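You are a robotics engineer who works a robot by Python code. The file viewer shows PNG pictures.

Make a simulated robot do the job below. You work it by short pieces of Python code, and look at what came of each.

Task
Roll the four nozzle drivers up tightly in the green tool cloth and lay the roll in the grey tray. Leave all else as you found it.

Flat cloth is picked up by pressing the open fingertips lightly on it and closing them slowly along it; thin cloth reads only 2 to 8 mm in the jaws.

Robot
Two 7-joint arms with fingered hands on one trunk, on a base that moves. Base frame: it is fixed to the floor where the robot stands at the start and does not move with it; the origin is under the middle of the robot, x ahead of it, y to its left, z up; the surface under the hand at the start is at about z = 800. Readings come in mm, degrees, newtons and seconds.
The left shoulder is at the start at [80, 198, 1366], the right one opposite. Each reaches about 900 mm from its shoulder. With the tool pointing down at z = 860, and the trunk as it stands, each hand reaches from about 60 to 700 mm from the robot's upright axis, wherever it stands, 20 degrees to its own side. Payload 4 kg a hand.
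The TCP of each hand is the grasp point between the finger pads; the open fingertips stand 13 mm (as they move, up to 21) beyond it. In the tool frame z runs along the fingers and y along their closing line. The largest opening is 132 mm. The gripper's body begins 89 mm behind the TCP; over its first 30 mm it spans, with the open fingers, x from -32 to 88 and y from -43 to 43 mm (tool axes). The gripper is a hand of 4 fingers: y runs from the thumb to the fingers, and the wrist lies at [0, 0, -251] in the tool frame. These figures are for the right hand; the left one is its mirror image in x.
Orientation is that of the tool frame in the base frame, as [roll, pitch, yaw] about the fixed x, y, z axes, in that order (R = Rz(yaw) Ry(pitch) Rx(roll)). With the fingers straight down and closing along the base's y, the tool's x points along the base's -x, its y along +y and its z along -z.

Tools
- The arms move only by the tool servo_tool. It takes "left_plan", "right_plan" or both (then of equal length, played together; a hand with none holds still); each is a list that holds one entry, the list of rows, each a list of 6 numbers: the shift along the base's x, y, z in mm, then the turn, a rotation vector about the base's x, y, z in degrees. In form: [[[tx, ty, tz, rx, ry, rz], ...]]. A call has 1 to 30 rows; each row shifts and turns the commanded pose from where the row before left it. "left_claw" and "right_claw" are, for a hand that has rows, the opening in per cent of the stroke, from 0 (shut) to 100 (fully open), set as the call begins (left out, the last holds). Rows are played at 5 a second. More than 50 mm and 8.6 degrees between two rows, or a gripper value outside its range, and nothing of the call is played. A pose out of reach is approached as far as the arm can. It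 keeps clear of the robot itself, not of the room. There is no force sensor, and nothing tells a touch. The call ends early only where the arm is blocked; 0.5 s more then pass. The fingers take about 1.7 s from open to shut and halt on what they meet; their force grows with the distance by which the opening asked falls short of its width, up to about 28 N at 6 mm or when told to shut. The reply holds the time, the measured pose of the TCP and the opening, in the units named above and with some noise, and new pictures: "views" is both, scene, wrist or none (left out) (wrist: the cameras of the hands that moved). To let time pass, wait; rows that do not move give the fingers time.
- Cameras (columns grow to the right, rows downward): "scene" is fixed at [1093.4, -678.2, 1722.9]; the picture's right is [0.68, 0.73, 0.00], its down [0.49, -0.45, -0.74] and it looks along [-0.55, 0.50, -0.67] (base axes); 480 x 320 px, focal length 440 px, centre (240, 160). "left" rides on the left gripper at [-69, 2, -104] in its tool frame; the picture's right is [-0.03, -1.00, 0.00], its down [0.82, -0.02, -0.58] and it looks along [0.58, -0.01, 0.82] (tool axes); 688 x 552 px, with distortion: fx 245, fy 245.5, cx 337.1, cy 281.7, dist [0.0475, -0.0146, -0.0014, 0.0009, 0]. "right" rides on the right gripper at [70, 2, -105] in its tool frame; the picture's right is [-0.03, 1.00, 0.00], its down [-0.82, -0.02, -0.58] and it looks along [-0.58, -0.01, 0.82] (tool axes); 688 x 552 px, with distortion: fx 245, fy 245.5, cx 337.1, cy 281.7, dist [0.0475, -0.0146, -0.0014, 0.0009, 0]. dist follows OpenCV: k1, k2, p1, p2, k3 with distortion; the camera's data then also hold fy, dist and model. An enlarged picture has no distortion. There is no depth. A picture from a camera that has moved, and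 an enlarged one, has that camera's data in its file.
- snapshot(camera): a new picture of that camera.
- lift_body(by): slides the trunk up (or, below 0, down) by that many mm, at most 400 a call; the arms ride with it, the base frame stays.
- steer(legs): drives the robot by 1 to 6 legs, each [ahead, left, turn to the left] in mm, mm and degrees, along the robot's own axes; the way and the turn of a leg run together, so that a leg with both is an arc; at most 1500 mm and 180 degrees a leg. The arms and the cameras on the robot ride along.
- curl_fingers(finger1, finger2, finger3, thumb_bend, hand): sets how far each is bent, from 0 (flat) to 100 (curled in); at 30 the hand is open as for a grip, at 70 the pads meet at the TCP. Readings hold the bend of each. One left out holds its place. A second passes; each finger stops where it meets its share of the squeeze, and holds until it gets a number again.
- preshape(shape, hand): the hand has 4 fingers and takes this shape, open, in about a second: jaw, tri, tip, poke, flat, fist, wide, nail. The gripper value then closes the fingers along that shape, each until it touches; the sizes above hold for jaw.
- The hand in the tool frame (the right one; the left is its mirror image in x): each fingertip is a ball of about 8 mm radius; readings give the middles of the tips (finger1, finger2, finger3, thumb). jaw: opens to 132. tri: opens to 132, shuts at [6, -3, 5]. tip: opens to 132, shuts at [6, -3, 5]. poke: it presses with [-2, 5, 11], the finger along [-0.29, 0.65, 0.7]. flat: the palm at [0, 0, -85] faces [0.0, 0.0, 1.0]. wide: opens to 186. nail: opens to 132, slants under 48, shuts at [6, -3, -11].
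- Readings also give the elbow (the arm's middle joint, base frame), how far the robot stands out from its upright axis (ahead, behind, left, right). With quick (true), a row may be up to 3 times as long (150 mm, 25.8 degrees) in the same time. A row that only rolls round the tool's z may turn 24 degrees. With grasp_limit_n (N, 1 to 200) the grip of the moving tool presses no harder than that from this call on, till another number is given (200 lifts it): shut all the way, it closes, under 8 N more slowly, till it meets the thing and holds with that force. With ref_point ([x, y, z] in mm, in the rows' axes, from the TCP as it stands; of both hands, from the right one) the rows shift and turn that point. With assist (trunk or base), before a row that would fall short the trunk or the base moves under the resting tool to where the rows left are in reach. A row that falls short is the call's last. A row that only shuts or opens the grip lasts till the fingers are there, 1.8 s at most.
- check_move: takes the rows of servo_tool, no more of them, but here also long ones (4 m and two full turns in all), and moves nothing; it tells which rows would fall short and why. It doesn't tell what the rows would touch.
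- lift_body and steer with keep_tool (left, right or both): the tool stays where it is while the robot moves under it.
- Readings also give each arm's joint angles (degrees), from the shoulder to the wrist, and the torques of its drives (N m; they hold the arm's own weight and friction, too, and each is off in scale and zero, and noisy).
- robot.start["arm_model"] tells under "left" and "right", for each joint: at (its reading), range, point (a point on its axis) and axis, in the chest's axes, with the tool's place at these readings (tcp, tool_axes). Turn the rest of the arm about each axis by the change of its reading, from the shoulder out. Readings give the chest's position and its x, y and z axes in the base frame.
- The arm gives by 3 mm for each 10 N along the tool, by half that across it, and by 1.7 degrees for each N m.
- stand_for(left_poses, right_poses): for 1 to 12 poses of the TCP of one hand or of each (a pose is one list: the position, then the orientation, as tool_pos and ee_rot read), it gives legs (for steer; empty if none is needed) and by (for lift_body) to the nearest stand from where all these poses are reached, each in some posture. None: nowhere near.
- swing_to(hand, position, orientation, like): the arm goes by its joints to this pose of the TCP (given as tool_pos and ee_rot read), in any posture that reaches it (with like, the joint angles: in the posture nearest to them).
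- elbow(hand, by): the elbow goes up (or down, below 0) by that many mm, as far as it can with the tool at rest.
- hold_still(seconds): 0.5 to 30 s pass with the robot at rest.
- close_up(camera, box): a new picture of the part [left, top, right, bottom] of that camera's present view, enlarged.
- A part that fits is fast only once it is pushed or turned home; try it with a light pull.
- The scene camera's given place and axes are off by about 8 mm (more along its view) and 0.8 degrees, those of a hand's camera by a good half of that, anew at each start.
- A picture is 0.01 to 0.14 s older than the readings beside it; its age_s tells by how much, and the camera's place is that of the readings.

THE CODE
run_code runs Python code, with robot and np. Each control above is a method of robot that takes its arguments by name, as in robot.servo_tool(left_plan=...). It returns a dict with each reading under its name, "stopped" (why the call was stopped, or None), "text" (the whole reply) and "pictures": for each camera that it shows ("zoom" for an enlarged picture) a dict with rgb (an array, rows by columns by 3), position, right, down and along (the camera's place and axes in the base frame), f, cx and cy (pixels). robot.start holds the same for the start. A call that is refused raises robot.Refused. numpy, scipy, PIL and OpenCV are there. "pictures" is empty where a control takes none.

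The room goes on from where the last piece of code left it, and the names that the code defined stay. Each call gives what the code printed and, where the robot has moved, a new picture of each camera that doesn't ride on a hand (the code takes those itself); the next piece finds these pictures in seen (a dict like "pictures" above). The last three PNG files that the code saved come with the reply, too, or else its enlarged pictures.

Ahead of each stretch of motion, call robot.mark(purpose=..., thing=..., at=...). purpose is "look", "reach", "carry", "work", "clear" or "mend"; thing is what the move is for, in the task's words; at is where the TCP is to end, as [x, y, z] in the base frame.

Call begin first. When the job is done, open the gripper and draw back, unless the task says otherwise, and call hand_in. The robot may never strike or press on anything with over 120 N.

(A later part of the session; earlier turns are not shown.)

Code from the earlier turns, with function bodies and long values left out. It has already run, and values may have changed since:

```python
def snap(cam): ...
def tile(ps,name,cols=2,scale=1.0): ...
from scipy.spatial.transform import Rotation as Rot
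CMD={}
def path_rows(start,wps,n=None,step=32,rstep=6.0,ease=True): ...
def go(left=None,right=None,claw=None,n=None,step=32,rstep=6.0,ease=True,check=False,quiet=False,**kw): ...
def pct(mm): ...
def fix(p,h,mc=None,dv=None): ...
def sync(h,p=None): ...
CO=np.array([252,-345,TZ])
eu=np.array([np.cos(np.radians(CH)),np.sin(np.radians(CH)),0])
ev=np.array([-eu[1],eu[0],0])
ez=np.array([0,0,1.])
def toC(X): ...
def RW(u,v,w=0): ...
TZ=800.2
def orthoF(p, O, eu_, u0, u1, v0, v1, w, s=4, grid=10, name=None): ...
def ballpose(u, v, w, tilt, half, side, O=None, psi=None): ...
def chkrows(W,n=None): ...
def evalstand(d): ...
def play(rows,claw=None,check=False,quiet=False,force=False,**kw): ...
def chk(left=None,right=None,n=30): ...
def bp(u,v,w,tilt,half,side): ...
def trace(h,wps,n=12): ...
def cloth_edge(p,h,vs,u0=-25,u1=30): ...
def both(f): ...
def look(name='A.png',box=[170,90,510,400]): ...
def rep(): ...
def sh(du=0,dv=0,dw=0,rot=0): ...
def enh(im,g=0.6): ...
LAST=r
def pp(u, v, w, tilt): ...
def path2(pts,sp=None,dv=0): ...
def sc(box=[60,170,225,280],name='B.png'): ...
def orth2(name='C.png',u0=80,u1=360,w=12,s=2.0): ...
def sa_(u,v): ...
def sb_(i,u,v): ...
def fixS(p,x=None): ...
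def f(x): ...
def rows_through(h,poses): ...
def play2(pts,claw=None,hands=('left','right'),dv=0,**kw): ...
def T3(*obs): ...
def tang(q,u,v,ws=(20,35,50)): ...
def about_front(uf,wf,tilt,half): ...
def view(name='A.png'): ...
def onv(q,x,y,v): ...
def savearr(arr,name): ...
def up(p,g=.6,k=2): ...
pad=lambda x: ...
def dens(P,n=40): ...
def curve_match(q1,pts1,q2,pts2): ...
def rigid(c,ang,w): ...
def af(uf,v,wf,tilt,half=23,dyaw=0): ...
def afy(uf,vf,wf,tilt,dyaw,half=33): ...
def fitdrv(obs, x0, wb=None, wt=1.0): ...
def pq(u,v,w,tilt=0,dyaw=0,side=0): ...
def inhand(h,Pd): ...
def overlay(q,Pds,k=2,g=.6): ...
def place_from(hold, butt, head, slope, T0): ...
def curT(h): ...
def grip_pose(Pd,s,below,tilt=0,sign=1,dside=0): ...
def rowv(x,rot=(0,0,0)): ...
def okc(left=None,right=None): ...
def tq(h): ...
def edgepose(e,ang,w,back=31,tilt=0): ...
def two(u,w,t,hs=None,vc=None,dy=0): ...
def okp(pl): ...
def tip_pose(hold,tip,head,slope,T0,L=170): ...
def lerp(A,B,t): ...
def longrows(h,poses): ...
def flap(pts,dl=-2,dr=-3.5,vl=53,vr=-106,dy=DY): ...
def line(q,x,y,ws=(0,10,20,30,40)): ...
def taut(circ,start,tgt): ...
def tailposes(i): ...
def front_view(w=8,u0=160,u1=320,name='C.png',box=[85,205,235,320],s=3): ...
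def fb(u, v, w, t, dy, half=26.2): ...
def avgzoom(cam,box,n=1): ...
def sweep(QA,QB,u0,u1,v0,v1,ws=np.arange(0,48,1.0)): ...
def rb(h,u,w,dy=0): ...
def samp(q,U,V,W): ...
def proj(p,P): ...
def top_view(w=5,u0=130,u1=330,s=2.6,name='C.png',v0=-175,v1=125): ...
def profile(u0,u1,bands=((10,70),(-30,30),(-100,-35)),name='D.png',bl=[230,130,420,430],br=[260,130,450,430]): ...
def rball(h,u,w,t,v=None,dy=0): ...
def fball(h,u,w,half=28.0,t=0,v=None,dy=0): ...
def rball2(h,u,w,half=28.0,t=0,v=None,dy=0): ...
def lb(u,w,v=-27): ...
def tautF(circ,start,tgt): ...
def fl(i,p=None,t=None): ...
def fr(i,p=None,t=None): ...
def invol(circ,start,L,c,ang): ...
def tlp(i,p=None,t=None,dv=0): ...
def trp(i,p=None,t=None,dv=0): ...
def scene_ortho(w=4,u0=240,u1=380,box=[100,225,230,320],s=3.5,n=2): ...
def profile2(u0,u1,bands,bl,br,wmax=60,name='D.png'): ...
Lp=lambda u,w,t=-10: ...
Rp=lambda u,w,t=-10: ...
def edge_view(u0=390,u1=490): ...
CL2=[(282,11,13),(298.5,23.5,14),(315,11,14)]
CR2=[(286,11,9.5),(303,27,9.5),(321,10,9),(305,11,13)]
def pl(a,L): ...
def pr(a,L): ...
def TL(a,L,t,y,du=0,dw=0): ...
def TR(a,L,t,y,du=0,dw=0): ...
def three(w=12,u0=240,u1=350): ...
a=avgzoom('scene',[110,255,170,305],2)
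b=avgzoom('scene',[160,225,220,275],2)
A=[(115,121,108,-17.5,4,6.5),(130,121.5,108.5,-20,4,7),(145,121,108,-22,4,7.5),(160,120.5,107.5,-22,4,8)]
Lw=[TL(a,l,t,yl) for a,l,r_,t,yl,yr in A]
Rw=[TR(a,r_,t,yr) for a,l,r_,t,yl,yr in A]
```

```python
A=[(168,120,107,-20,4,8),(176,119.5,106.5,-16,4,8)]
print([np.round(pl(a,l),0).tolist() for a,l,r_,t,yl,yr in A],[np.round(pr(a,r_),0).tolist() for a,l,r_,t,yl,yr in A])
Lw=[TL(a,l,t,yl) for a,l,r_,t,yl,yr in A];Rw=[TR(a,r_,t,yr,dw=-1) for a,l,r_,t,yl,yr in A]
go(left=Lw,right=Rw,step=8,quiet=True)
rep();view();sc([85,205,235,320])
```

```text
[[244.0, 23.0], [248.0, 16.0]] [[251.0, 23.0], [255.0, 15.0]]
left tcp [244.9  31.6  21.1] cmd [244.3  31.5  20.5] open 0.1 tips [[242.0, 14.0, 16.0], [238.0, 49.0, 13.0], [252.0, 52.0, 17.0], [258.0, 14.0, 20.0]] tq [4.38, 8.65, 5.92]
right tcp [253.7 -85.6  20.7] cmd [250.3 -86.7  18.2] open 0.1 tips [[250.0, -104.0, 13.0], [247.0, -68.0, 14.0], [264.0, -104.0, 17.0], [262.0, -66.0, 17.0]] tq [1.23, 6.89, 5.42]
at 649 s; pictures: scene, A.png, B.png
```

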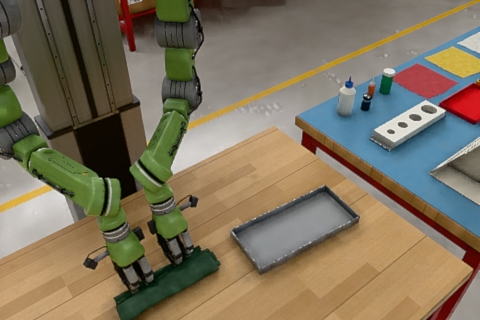

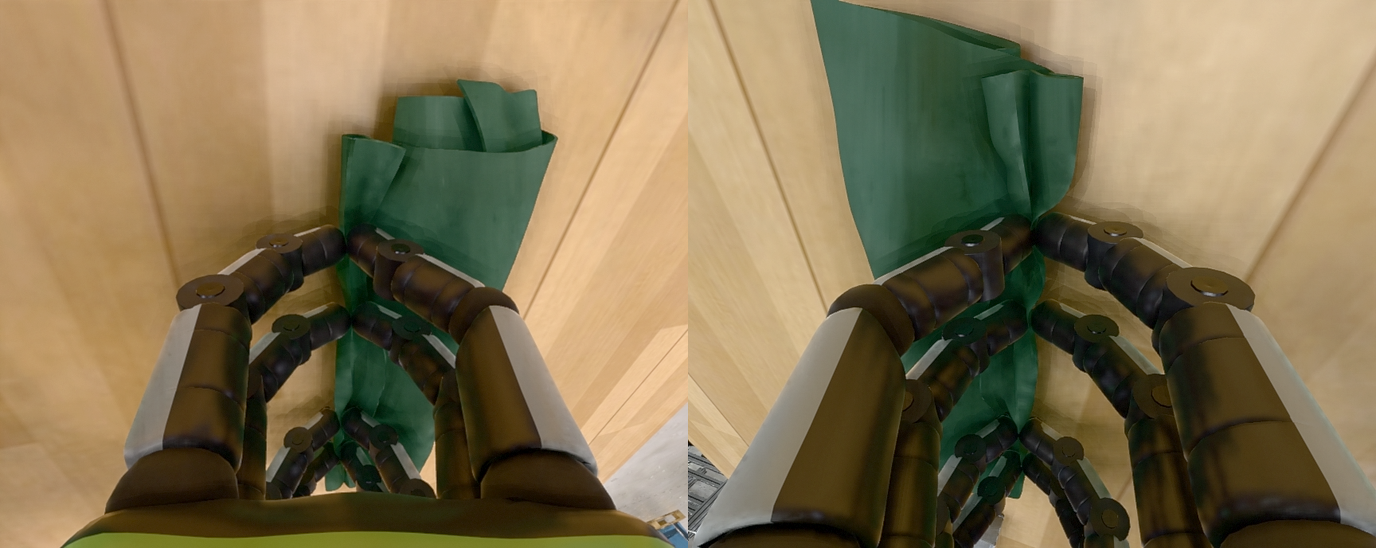

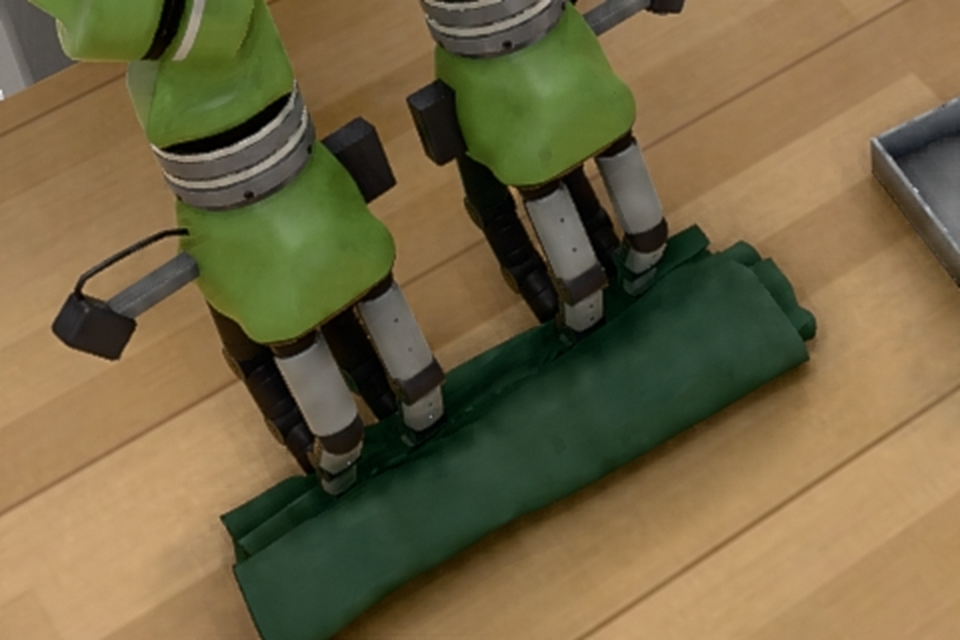

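```python
robot.mark(purpose='clear',thing='green tool cloth',at=[float(x) for x in pq(225,31,45,0,4)[0]])
FLp=lambda u,w,t:fball('left',u,w,15,t,31.5,4)
FRp=lambda u,w,t:fball('right',u,w,15,t,-86.7,6)
rowsL=rows_through('left',[FLp(254.5,17,-13),FLp(253,15.5,-9),FLp(249,13.5,-5),FLp(242,12.5,-2),FLp(233,12.3,0),FLp(224,12.3,0),FLp(216,13,0),FLp(212,20,0),FLp(214,34,0),FLp(224,48,0),FLp(232,54,0)])
rowsR=rows_through('right',[FRp(262.5,16,-13),FRp(261,15,-9),FRp(257,13.5,-5),FRp(250,12.5,-2),FRp(241,12.3,0),FRp(232,12.3,0),FRp(224,13,0),FRp(220,20,0),FRp(222,34,0),FRp(232,48,0),FRp(240,54,0)])
print(np.round(rowsL[0],1),np.round(rowsR[0],1))
play({'left':rowsL,'right':rowsR},claw={'left':pct(14),'right':pct(14)},quiet=True)
rep();view();sc([85,205,235,320]);three(w=5,u0=215)
```

```text
[-6.7  0.6 -1.5  0.1  3.   0. ] [-6.9  0.6 -2.1 -0.1  3.  -2. ]
left tcp [218.1  31.9  60.9] cmd [215.8  31.5  59.5] open 15.1 tips [[204.0, 13.0, 56.0], [202.0, 49.0, 56.0], [235.0, 15.0, 56.0], [232.0, 51.0, 56.0]] tq [6.02, 8.93, 5.51]
right tcp [226.4 -89.1  57.8] cmd [221.7 -86.7  57.7] open 14.6 tips [[213.0, -109.0, 53.0], [209.0, -73.0, 53.0], [243.0, -106.0, 53.0], [239.0, -69.0, 54.0]] tq [2.91, 8.27, 5.55]
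at 652 s; pictures: scene, A.png, B.png, C.png
```

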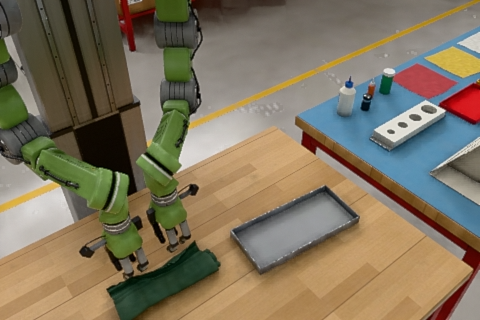

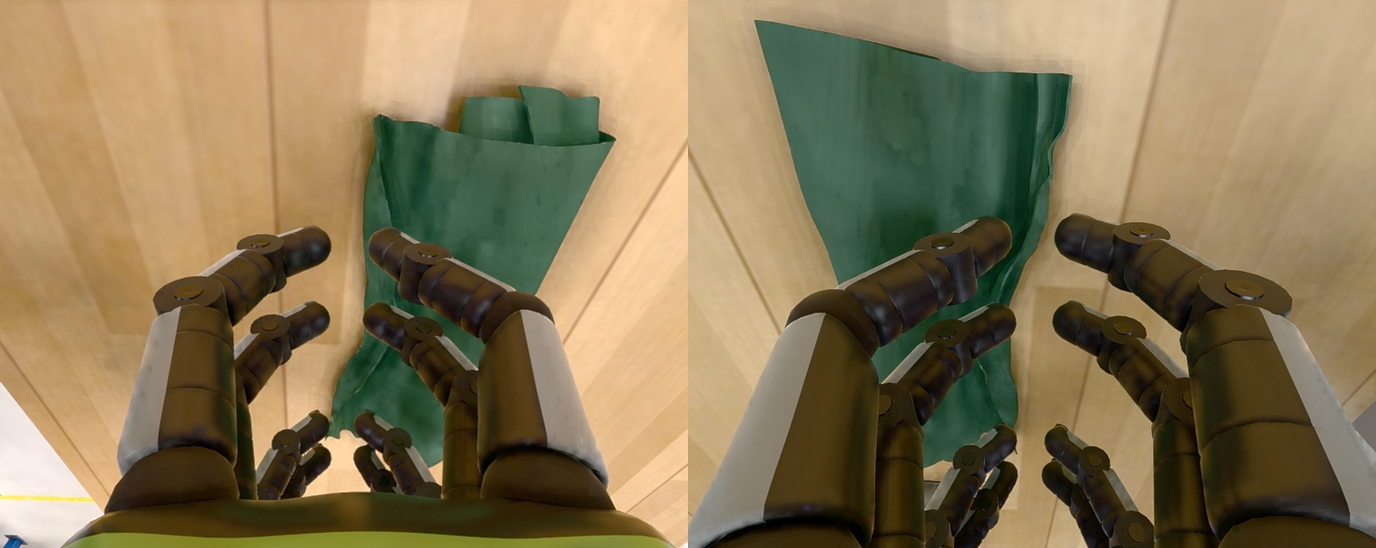

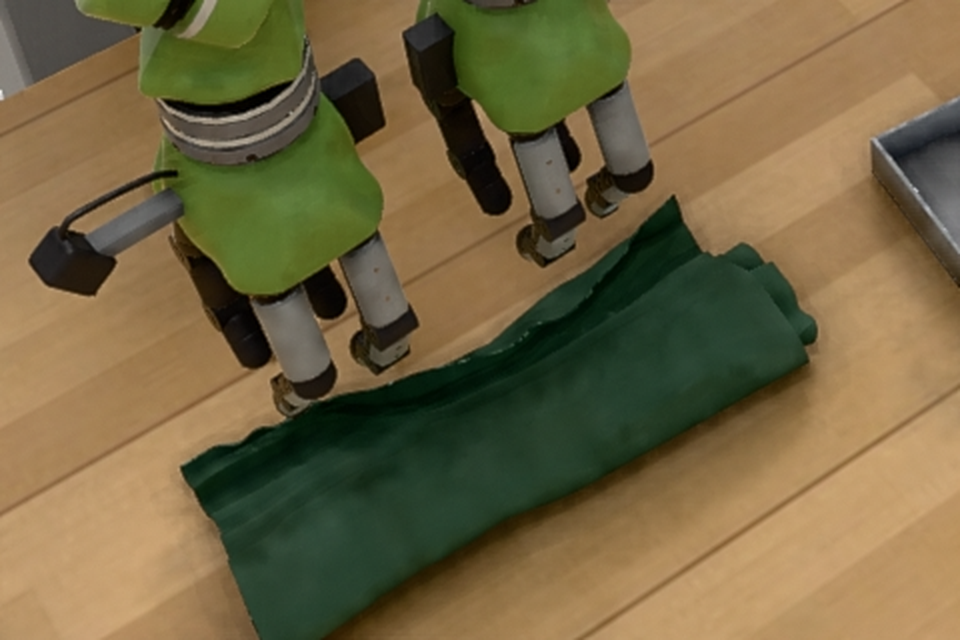

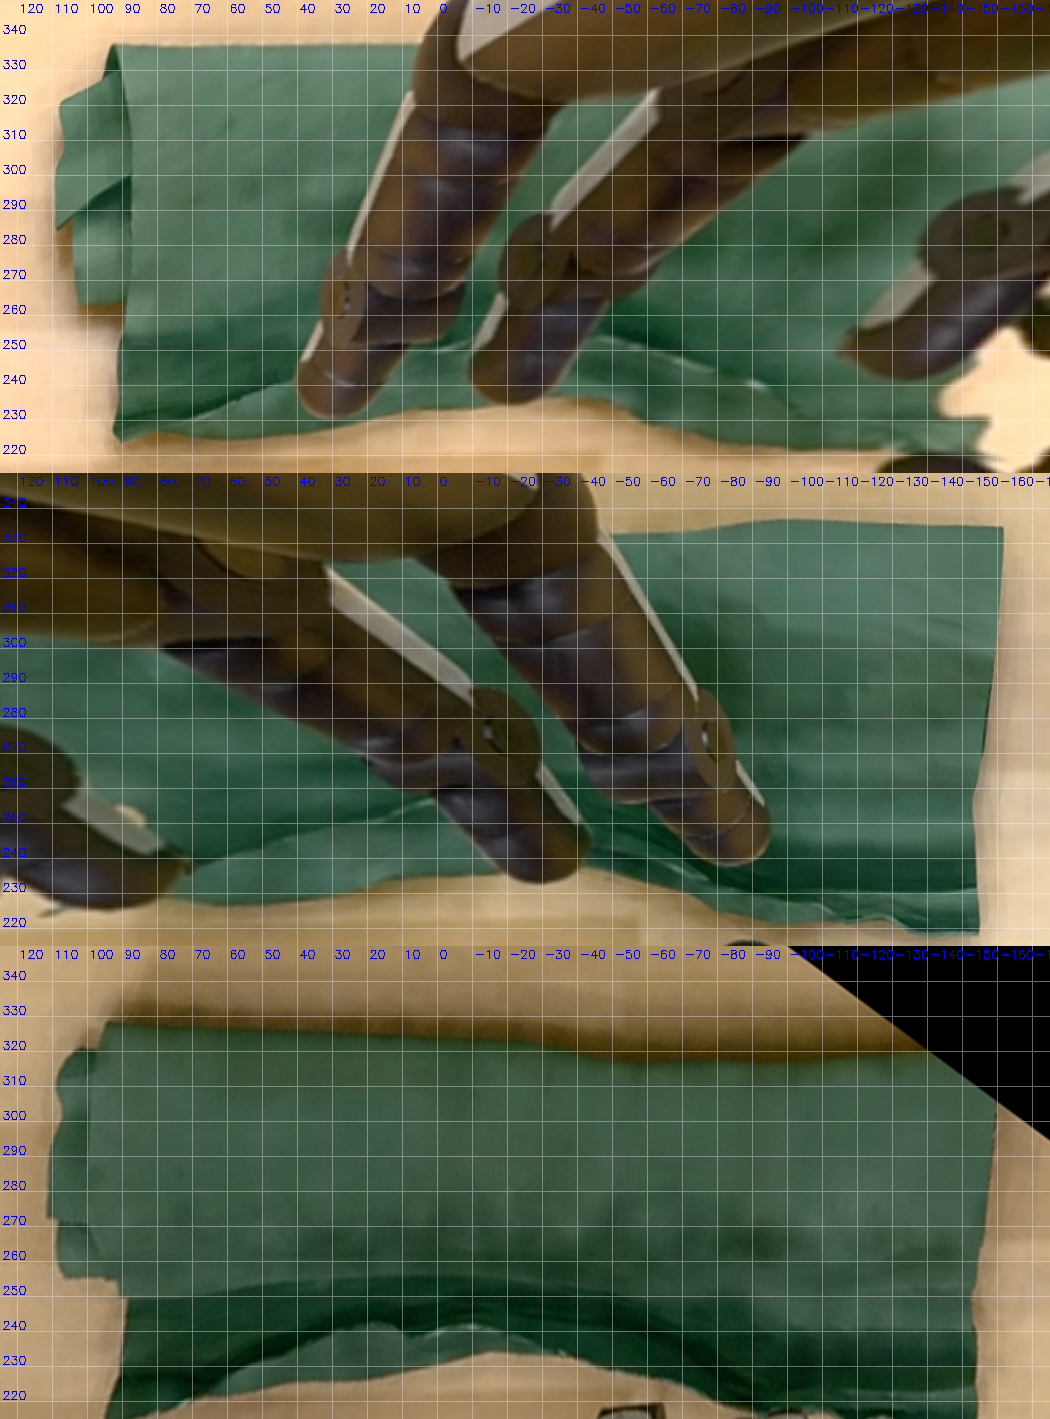

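```python
robot.mark(purpose='reach',thing='the roll',at=[float(x) for x in pq(293,38,12,0,2)[0]])
go(left=[pq(250,35,68,0,3),pq(291,38,72,0,2)],right=[pq(252,-83,67,0,4),pq(292,-80,71,0,2)],claw={'left':pct(92),'right':pct(92)},step=22,quiet=True)
rep();view();sc([85,205,235,320])
Lf,Rf=top_view(w=11,u0=215,u1=350,s=3.5)
ZL,ZR=profile2(235,345,((30,70),(-15,25),(-65,-30),(-110,-70)),[230,110,450,440],[230,60,450,440])
```

```text
left tcp [293.4  37.6  78.4] cmd [291.   38.   77.2] open 90.0 tips [[239.0, 17.0, 73.0], [239.0, 54.0, 74.0], [348.0, 22.0, 72.0], [347.0, 57.0, 73.0]] tq [9.27, 10.15, 5.24]
right tcp [295.7 -80.8  79.2] cmd [292.  -80.   76.2] open 89.6 tips [[243.0, -100.0, 74.0], [241.0, -65.0, 74.0], [350.0, -98.0, 74.0], [350.0, -61.0, 74.0]] tq [6.31, 10.16, 5.47]
30 70 [(238, 8), (243, 7), (248, 0), (253, 1), (278, 46), (283, 28), (288, 56), (298, 26), (303, 24), (313, 30), (323, 56), (338, 35), (343, 3)]
-15 25 [(248, 12), (268, 17), (288, 2), (298, 35), (313, 32), (318, 11)]
-65 -30 [(243, 59), (248, 12), (253, 16), (258, 14), (263, 17), (268, 43), (288, 5), (303, 49), (308, 31), (338, 44), (343, 33)]
-110 -70 [(238, 57), (243, 8), (248, 7), (253, 8), (258, 11), (263, 14), (268, 46), (273, 22), (278, 26), (283, 30), (288, 31), (293, 36), (298, 37), (303, 44), (308, 56), (313, 28), (328, 31), (333, 29), (338, 38), (343, 35)]
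at 654 s; pictures: scene, B.png, C.png, D.png
```

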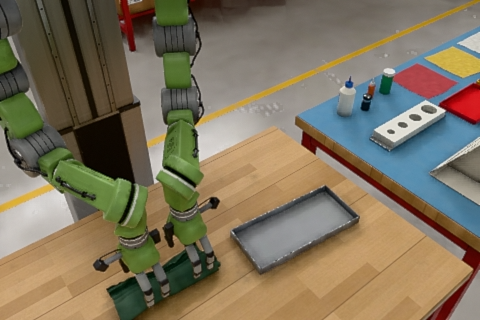

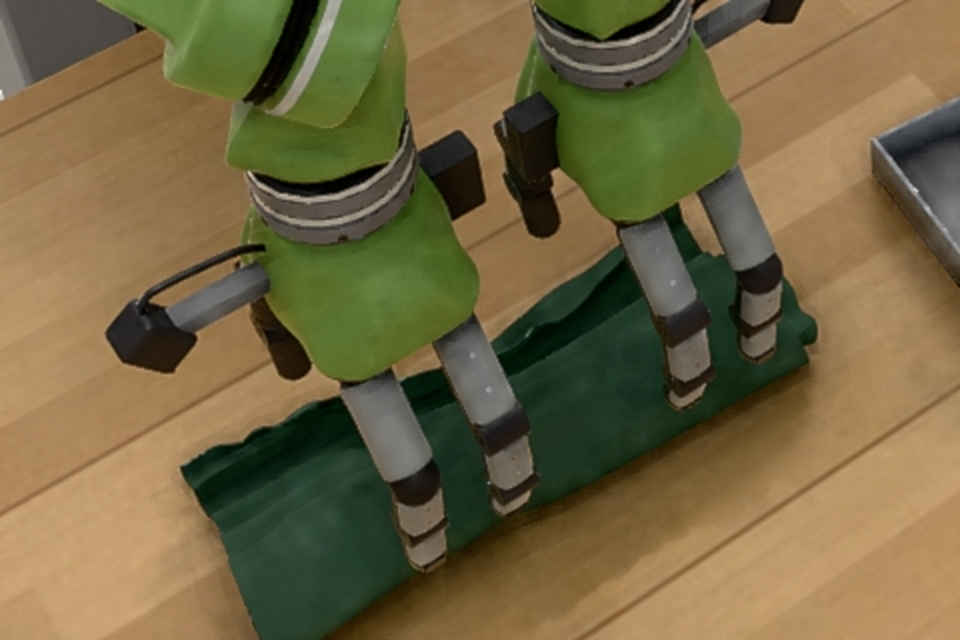

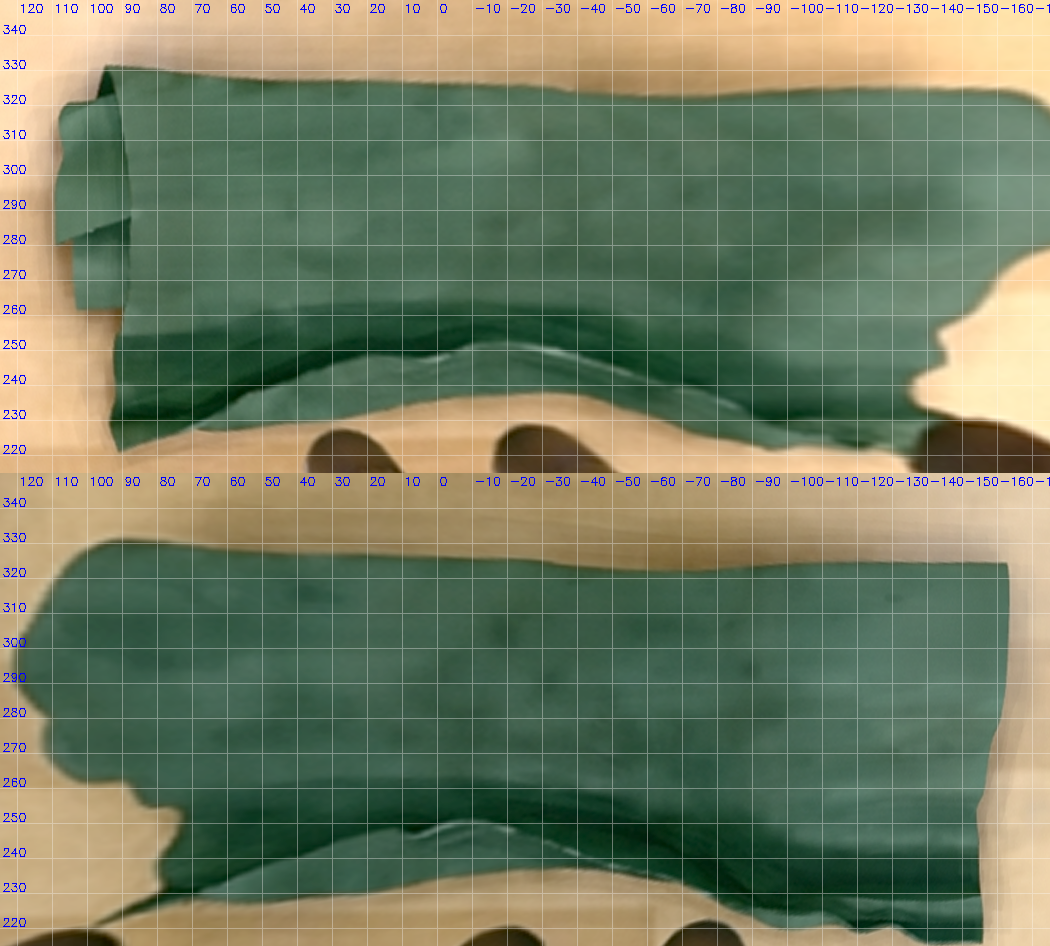

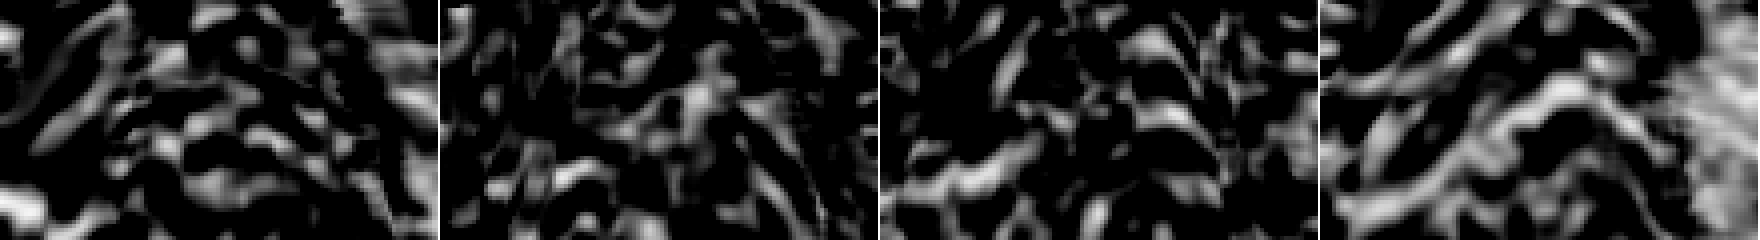

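```python
S0=fixS(snap('scene'))
def onplane(p,px,z):
    d=np.array(p['along'])+(px[0]-p['cx'])/p['f']*np.array(p['right'])+(px[1]-p['cy'])/p['f']*np.array(p['down'])
    o=np.array(p['position']);return o+d*(z-o[2])/d[2]
for px in [(276,127),(472,268),(0,263),(425,319)]:
    X=onplane(S0,px,TZ);print(px,np.round(X),np.round(toC(X)))
for px in [(295,117),(479,222)]:
    X=onplane(S0,px,TZ);print('blue',px,np.round(X),np.round(toC(X)))
print({k:v for k,v in LAST.items() if k not in('pictures','text') and ('base' in k or 'stand' in k or 'chest' in k or 'trunk' in k or 'elbow' in k)})
def rpy(T): return [float(x) for x in Rot.from_matrix(T).as_euler('xyz',degrees=True)]
def P6(p): return [float(x) for x in p[0]]+rpy(p[1])
def trayP(h,du,w,t=0,dv=0):
    a=np.radians(-5);off=(66 if h=='left' else -54)+dv
    return pq(342+du*np.cos(a)-off*np.sin(a),337+du*np.sin(a)+off*np.cos(a),w,t,-5)
r=robot.stand_for(left_poses=[P6(trayP('left',d,w)) for d,w in((35,80),(0,15),(0,110))],right_poses=[P6(trayP('right',d,w)) for d,w in((35,80),(0,15),(0,110))]);print(r['text'])
print(okc(left=[trayP('left',35,80),trayP('left',0,15)],right=[trayP('right',35,80),trayP('right',0,15)]))
print(LAST['text'])
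```

```text
(276, 127) [270. 247. 800.] [-44. 590.   0.]
(472, 268) [1010.  186.  800.] [698. 607.   0.]
(0, 263) [ 194. -680.  800.] [ -22. -339.    0.]
(425, 319) [1002.  -25.  800.] [713. 397.   0.]
blue (295, 117) [275. 340. 800.] [-49. 684.  -0.]
blue (479, 222) [952. 345. 800.] [624. 760.   0.]
{'left_elbow': [300.7, -156.8, 1094.1], 'right_elbow': [236.8, -502.4, 1098.7], 'trunk travel left (down, up)': [-817.0, 23.0], 'stands out': [484.0, 275.0, 290.0, 280.0], 'chest position': [144.4, -303.2, 1406.1], 'chest axes': [[0.996, -0.0895, -0.0013], [0.0895, 0.996, 0.0003], [0.0013, -0.0004, 1.0]]}
legs: [[-75.0, 225.0, 0.0]]
by: -200.0
right hand would fall short: row 12, 13, 15, 16, 18 (row 12: the arm is stretched; short by 5.0 mm and 0.0 degrees; the last pose 
t: 654.1
left_tool_pos: [547.7, -338.3, 878.6]
left_ee_rot: [179.7, 0.3, -94.0]
left_opening: 90.0
left_shape: jaw
left_bend: [42.0, 42.0, 42.0, 43.0]
left_fingertips: [[-17.9, 53.5, 4.8], [18.2, 55.0, 5.4], [18.0, -54.1, 6.0], [-17.5, -54.4, 5.3]]
left_joint angles: [-31.0, -5.0, 25.2, 83.2, 132.5, 130.7, -15.3]
left_joint torques: [-0.77, 9.27, 10.15, 5.24, 0.06, -0.06, 0.08]
left_elbow: [300.7, -156.8, 1094.1]
right_tool_pos: [537.6, -456.3, 879.4]
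right_ee_rot: [179.8, 0.1, -93.8]
right_opening: 89.6
right_shape: jaw
right_bend: [42.0, 42.0, 42.0, 43.0]
right_fingertips: [[17.6, 53.7, 5.3], [-18.2, 53.8, 5.0], [-18.1, -54.7, 5.4], [18.9, -53.4, 5.1]]
right_joint angles: [-13.7, -18.5, 36.1, 85.2, 133.5, 129.4, -34.2]
right_joint torques: [-0.58, 6.31, 10.16, 5.47, -0.06, 0.06, 0.19]
right_elbow: [236.8, -502.4, 1098.7]
left joints allow a turn about the tool's z of: [160.0, -190.0]
right joints allow a turn about the tool's z of: [210.0, -140.0]
trunk travel left (down, up): [-817.0, 23.0]
robot x, y, heading: [142.5, -303.4, -5.2]
stands out: [484.0, 275.0, 290.0, 280.0]
chest position: [144.4, -303.2, 1406.1]
chest axes: [[0.996, -0.0895, -0.0013], [0.0895, 0.996, 0.0003], [0.0013, -0.0004, 1.0]]
at 654 s; pictures: scene
```

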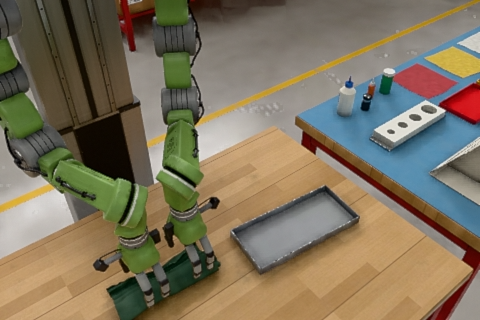

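```python
def shiftP(p,du=0,dv=0,dw=0): return (p[0]+du*eu+dv*ev+dw*ez,p[1])
def okfull(left,right):
    W={'left':left,'right':right}
    n=min(30,max(len(path_rows(CMD[h],w,None,32,6.0,True)) for h,w in W.items()))
    rows={h:path_rows(CMD[h],w,n,32,6.0,True) for h,w in W.items()}
    return robot.check_move(**{h+'_plan':[[[float(v) for v in r] for r in rs]] for h,rs in rows.items()})['text']
for dvb,dz in [(0,0),(80,0),(120,0),(160,0),(200,0),(0,100),(0,180),(80,80)]:
    W={h:[shiftP(trayP(h,d,w),0,-dvb,dz) for d,w in((20,95),(45,60),(0,15),(0,110))] for h in('left','right')}
    print(dvb,dz,okfull(W['left'],W['right'])[:420].replace('\n',' | '))
```

```text
0 0 right hand would fall short: row 15, 16 (row 15: the arm is stretched; short by 16.0 mm and 0.0 degrees; another posture of the arm reaches the last pose; with assist the robot looks for a place from which the rows are in reach) | left fingertips at the last pose, as now bent (base frame): [[593.0, 48.0, 910.0], [585.0, 13.0, 910.0], [691.0, -8.0, 909.0], [698.0, 27.0, 910.0]] | right fingertips at the last pose, as now 
80 0 every row is in reach | left fingertips at the last pose, as now bent (base frame): [[585.0, -32.0, 911.0], [577.0, -67.0, 911.0], [683.0, -88.0, 909.0], [690.0, -52.0, 911.0]] | right fingertips at the last pose, as now bent (base frame): [[556.0, -186.0, 912.0], [562.0, -151.0, 912.0], [669.0, -171.0, 912.0], [662.0, -207.0, 912.0]]
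120 0 every row is in reach | left fingertips at the last pose, as now bent (base frame): [[581.0, -72.0, 911.0], [573.0, -107.0, 911.0], [679.0, -128.0, 910.0], [686.0, -92.0, 911.0]] | right fingertips at the last pose, as now bent (base frame): [[552.0, -226.0, 912.0], [558.0, -191.0, 912.0], [664.0, -211.0, 912.0], [657.0, -247.0, 912.0]]
160 0 every row is in reach | left fingertips at the last pose, as now bent (base frame): [[577.0, -111.0, 911.0], [569.0, -146.0, 911.0], [675.0, -167.0, 909.0], [682.0, -132.0, 911.0]] | right fingertips at the last pose, as now bent (base frame): [[547.0, -266.0, 912.0], [554.0, -230.0, 912.0], [660.0, -251.0, 912.0], [653.0, -287.0, 912.0]]
200 0 every row is in reach | left fingertips at the last pose, as now bent (base frame): [[573.0, -151.0, 911.0], [565.0, -186.0, 910.0], [671.0, -207.0, 909.0], [678.0, -172.0, 910.0]] | right fingertips at the last pose, as now bent (base frame): [[543.0, -306.0, 912.0], [550.0, -270.0, 912.0], [656.0, -290.0, 912.0], [649.0, -327.0, 912.0]]
0 100 every row is in reach | left fingertips at the last pose, as now bent (base frame): [[594.0, 48.0, 1011.0], [586.0, 13.0, 1010.0], [692.0, -8.0, 1009.0], [699.0, 27.0, 1010.0]] | right fingertips at the last pose, as now bent (base frame): [[564.0, -107.0, 1012.0], [571.0, -72.0, 1012.0], [677.0, -92.0, 1012.0], [670.0, -128.0, 1012.0]]
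0 180 every row is in reach | left fingertips at the last pose, as now bent (base frame): [[593.0, 48.0, 1091.0], [585.0, 13.0, 1091.0], [691.0, -8.0, 1089.0], [698.0, 27.0, 1091.0]] | right fingertips at the last pose, as now bent (base frame): [[564.0, -107.0, 1092.0], [571.0, -71.0, 1092.0], [677.0, -92.0, 1092.0], [670.0, -128.0, 1092.0]]
80 80 every row is in reach | left fingertips at the last pose, as now bent (base frame): [[585.0, -32.0, 991.0], [577.0, -67.0, 990.0], [683.0, -88.0, 989.0], [690.0, -52.0, 990.0]] | right fingertips at the last pose, as now bent (base frame): [[556.0, -186.0, 992.0], [562.0, -151.0, 992.0], [669.0, -171.0, 992.0], [662.0, -208.0, 992.0]]
at 654 s; pictures: scene
```

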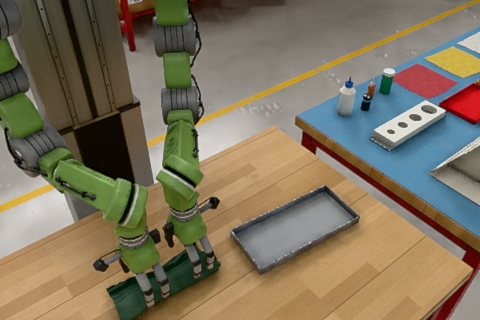

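```python
for dz in (30,45,60,80):
    W={h:[shiftP(trayP(h,d,w),0,0,dz) for d,w in((30,90),(48,60),(18,40),(-3,13),(-3,110))] for h in('left','right')}
    print(dz,okfull(W['left'],W['right'])[:120].replace('\n',' | '))
for dz in (45,80,100):
    print(dz,okfull([shiftP(pq(293,44,w,0,0),0,0,dz) for w in (10,90)],[shiftP(pq(293,-76,w,0,0),0,0,dz) for w in (10,90)])[:120].replace('\n',' | '))
```

```text
30 right hand would fall short: row 15, 16 (row 15: the arm is stretched; short by 10.0 mm and 0.0 degrees; another posture
45 right hand would fall short: row 16 (row 16: the arm is stretched; short by 22.0 mm and 0.0 degrees; another posture of 
60 right hand would fall short: row 16 (row 16: the arm is stretched; short by 9.0 mm and 0.0 degrees; another posture of t
80 every row is in reach | left fingertips at the last pose, as now bent (base frame): [[591.0, 48.0, 991.0], [583.0, 13.0, 9
45 every row is in reach | left fingertips at the last pose, as now bent (base frame): [[499.0, -308.0, 936.0], [494.0, -343.
80 every row is in reach | left fingertips at the last pose, as now bent (base frame): [[499.0, -308.0, 971.0], [494.0, -343.
100 every row is in reach | left fingertips at the last pose, as now bent (base frame): [[499.0, -308.0, 991.0], [494.0, -343.
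at 654 s; pictures: scene
```

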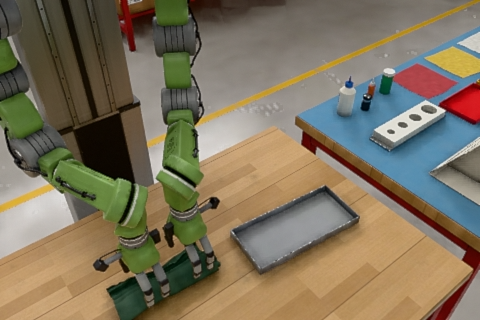

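```python
t1=okfull([shiftP(pq(295,44,w,0,0),0,-120,0) for w in (72,10,90)],[shiftP(pq(295,-76,w,0,0),0,-120,0) for w in (72,10,90)]);print(t1[:200])
W={h:[shiftP(trayP(h,d,w),0,-120,0) for d,w in((30,90),(70,60),(18,40),(-3,13),(-3,110))] for h in('left','right')}
t2=okfull(W['left'],W['right']);print(t2[:200])
if 'every row is in reach' in t1 and 'every row is in reach' in t2:
    robot.mark(purpose='reach',thing='the roll',at=[float(x) for x in pq(295,44,11,0,0)[0]])
    r=robot.steer(legs=[[1.5,120,0]],keep_tool='both');LAST=r
    print(r['stopped'],r['robot x, y, heading'],r['chest position'])
    sync('left');sync('right');rep()
    Lf,Rf=top_view(w=11,u0=215,u1=350,s=3.5)
```

```text
every row is in reach
left fingertips at the last pose, as now bent (base frame): [[489.0, -427.0, 891.0], [484.0, -463.0, 890.0], [591.0, -474.0, 889.0], [595.0, -438.0, 890.0]]
right fingertips at t
every row is in reach
left fingertips at the last pose, as now bent (base frame): [[578.0, -71.0, 910.0], [570.0, -106.0, 910.0], [676.0, -127.0, 909.0], [683.0, -91.0, 910.0]]
right fingertips at the
None [154.9, -182.8, -5.0] [156.0, -184.3, 1407.2]
left sync by [3.8 0.6 0.2]
right sync by [ 3.5 -1.6  2.5]
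left tcp [294.3  38.5  77.6] cmd [294.7  39.   77.4] open 90.0 tips [[240.0, 18.0, 72.0], [240.0, 55.0, 73.0], [349.0, 22.0, 71.0], [348.0, 58.0, 72.0]] tq [12.06, 11.14, 5.56]
right tcp [297.2 -80.6  78.4] cmd [295.7 -81.2  78.7] open 89.6 tips [[244.0, -100.0, 73.0], [243.0, -65.0, 74.0], [351.0, -97.0, 73.0], [351.0, -60.0, 73.0]] tq [6.6, 10.35, 5.22]
at 657 s; pictures: scene, C.png
```

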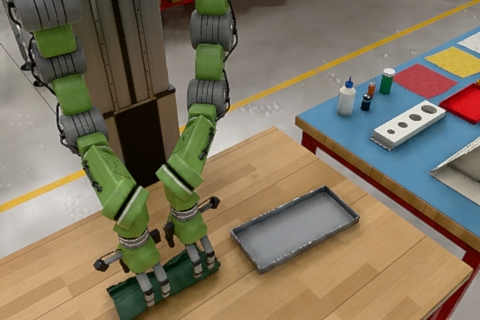

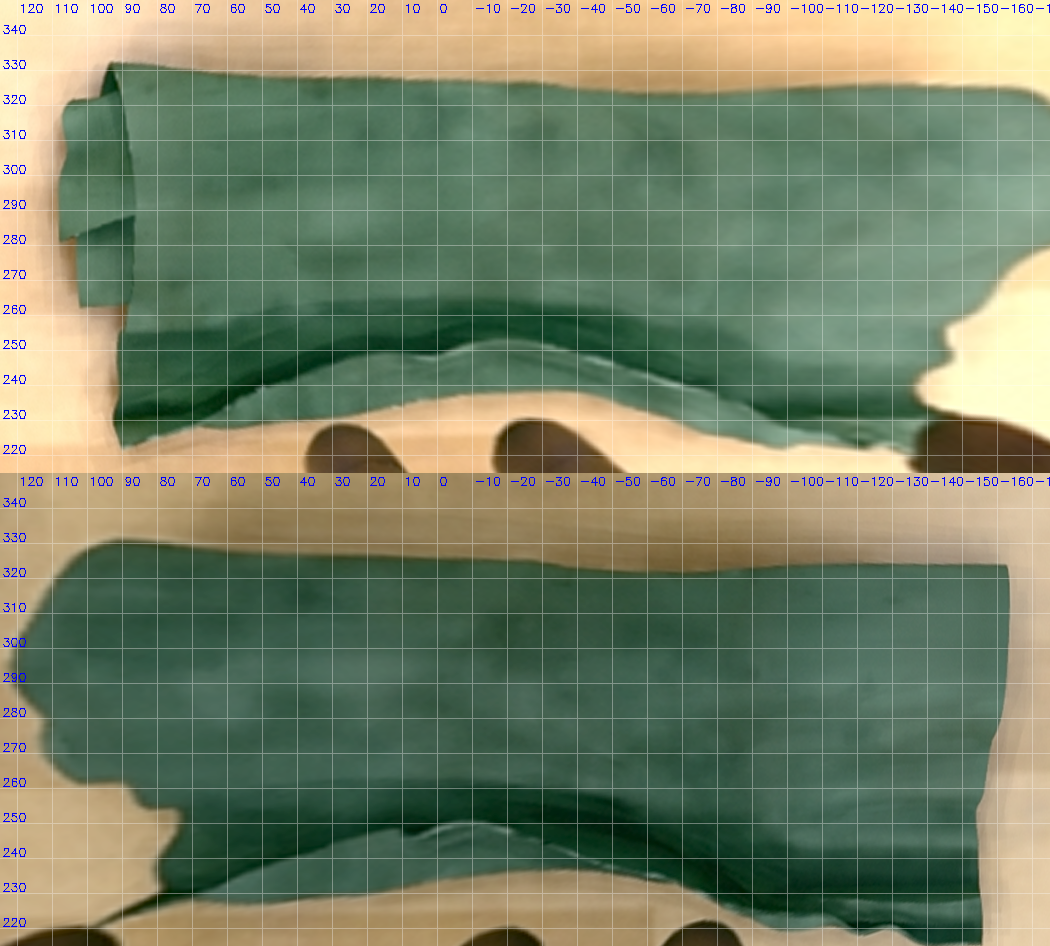

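```python
go(left=[pq(296,43,45,0,0.5),pq(296,44,22,0,0),pq(296,44,12,0,0)],right=[pq(296,-77,45,0,0.5),pq(296,-76,22,0,0),pq(296,-76,12,0,0)],claw={'left':pct(68),'right':pct(62)},step=14,quiet=True)
rep();view();sc([85,205,235,320])
```

```text
left tcp [294.5  44.   18. ] cmd [296.   44.   17.2] open 67.7 tips [[253.0, 26.0, 13.0], [253.0, 62.0, 13.0], [337.0, 26.0, 13.0], [337.0, 62.0, 13.0]] tq [12.4, 10.9, 5.56]
right tcp [297.4 -75.9  15.8] cmd [296.  -76.   17.2] open 61.8 tips [[258.0, -94.0, 11.0], [259.0, -58.0, 11.0], [336.0, -95.0, 11.0], [336.0, -58.0, 11.0]] tq [6.03, 9.98, 5.48]
at 660 s; pictures: scene, A.png, B.png
```

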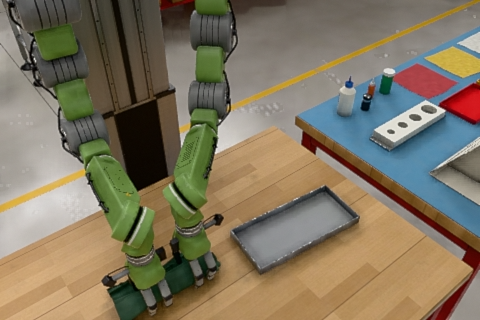

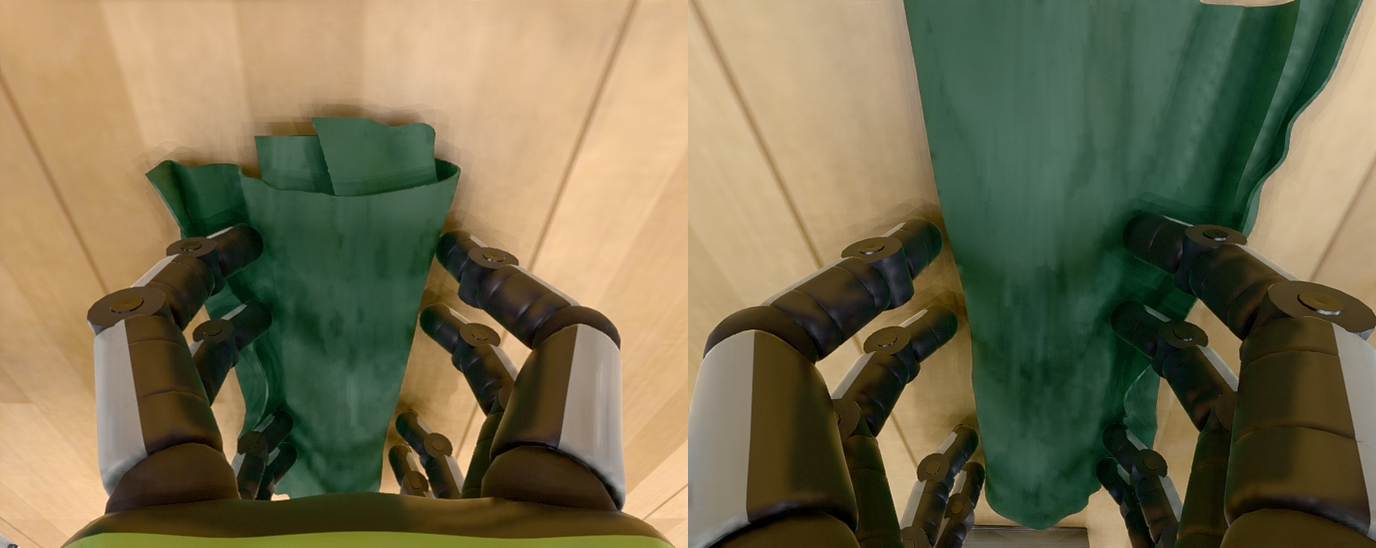

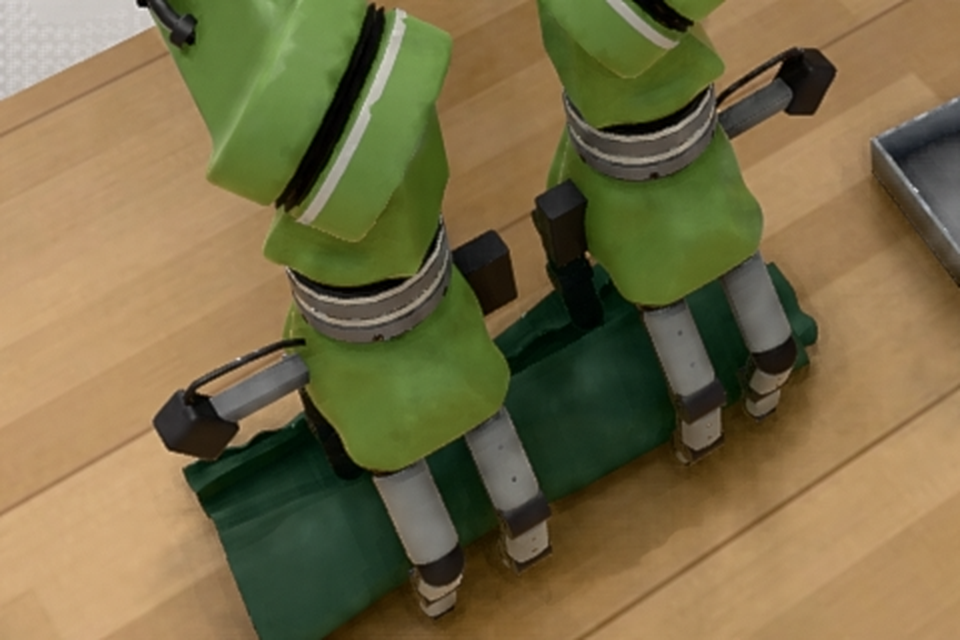

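```python
robot.mark(purpose='reach',thing='the roll',at=[float(x) for x in pq(297,44,9.7,0,0)[0]])
play({'left':[sh(0.8,0,-1.3),sh(0.7,0,-1.1)],'right':[sh(0.5,0,-0.4),sh(0.5,0,-0.3)]},quiet=True)
play({'left':[sh(0)]*6,'right':[sh(0)]*6},claw={'left':pct(44),'right':pct(30)},quiet=True,grasp_limit_n=5)
rep();view();sc([85,205,235,320])
```

```text
left tcp [296.4  44.2  15.8] cmd [297.5  44.   14.8] open 36.9 tips [[271.0, 26.0, 11.0], [271.0, 63.0, 10.0], [322.0, 27.0, 11.0], [321.0, 63.0, 11.0]] tq [12.42, 10.62, 5.57]
right tcp [297.2 -75.3  16.6] cmd [297.  -76.   16.5] open 31.2 tips [[273.0, -94.0, 11.0], [276.0, -58.0, 13.0], [319.0, -94.0, 11.0], [320.0, -58.0, 13.0]] tq [5.69, 9.24, 5.14]
at 664 s; pictures: scene, A.png, B.png
```

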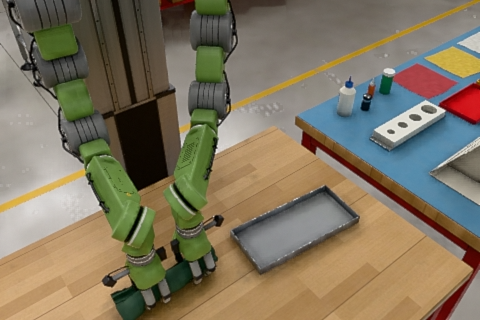

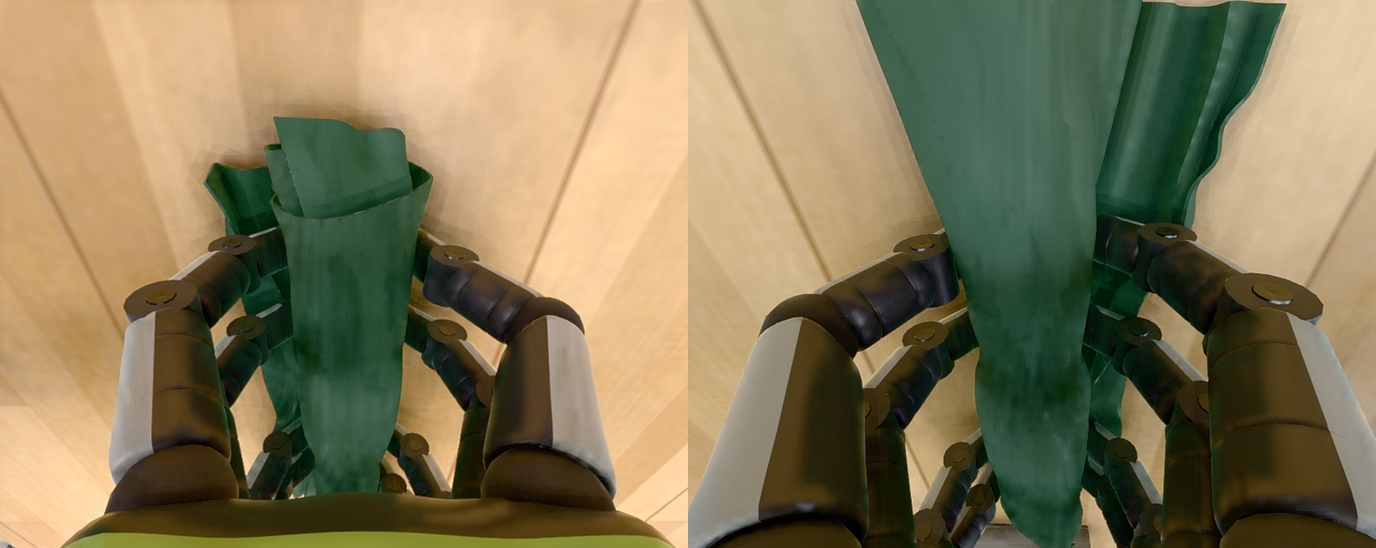

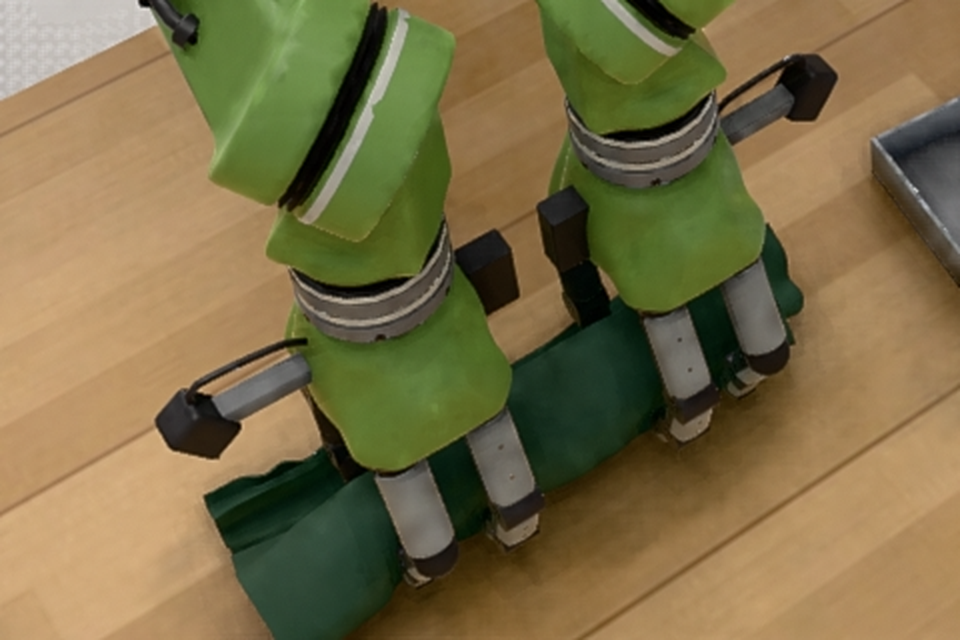

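```python
Lf,Rf=top_view(w=28,u0=225,u1=350,s=3.5)
ZL,ZR=profile2(250,345,((30,70),(-15,25),(-55,-25),(-110,-70)),[240,110,440,440],[240,40,440,440],wmax=70)
a=avgzoom('scene',[105,280,165,320],2);b=avgzoom('scene',[175,232,235,277],2)
tile([enh(a['rgb'],.55),enh(b['rgb'],.55)],'B.png')
print(LAST['left_bend'],LAST['left_fingertips'],LAST['right_bend'],LAST['right_fingertips'])
```

```text
30 70 [(253, 11), (278, 6), (283, 41), (288, 27), (308, 24), (323, 16), (328, 0), (333, 6), (338, 8), (343, 8)]
-15 25 [(253, 39), (258, 23), (263, 61), (268, 6), (283, 4), (288, 0), (293, 44), (298, 43), (303, 42), (308, 42), (313, 4), (318, 52), (323, 44), (328, 59), (333, 62), (338, 23), (343, 12)]
-55 -25 [(258, 27), (263, 24), (278, 28), (283, 28), (288, 41), (293, 65), (298, 52), (303, 45), (308, 64), (313, 39), (318, 8), (323, 4), (328, 18), (333, 20), (338, 24), (343, 47)]
-110 -70 [(268, 19), (273, 11), (278, 13), (288, 38), (293, 38), (298, 38), (303, 39), (313, 38), (323, 36), (328, 25), (333, 5)]
[60.0, 59.0, 60.0, 59.0] [[-18.5, 25.3, 5.5], [17.7, 25.9, 4.6], [17.6, -25.1, 5.1], [-18.4, -24.5, 5.2]] [61.0, 63.0, 61.0, 61.0] [[18.2, 23.7, 5.6], [-17.3, 21.2, 3.7], [-17.8, -23.0, 3.9], [19.1, -21.5, 5.2]]
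at 664 s; pictures: C.png, D.png, B.png
```

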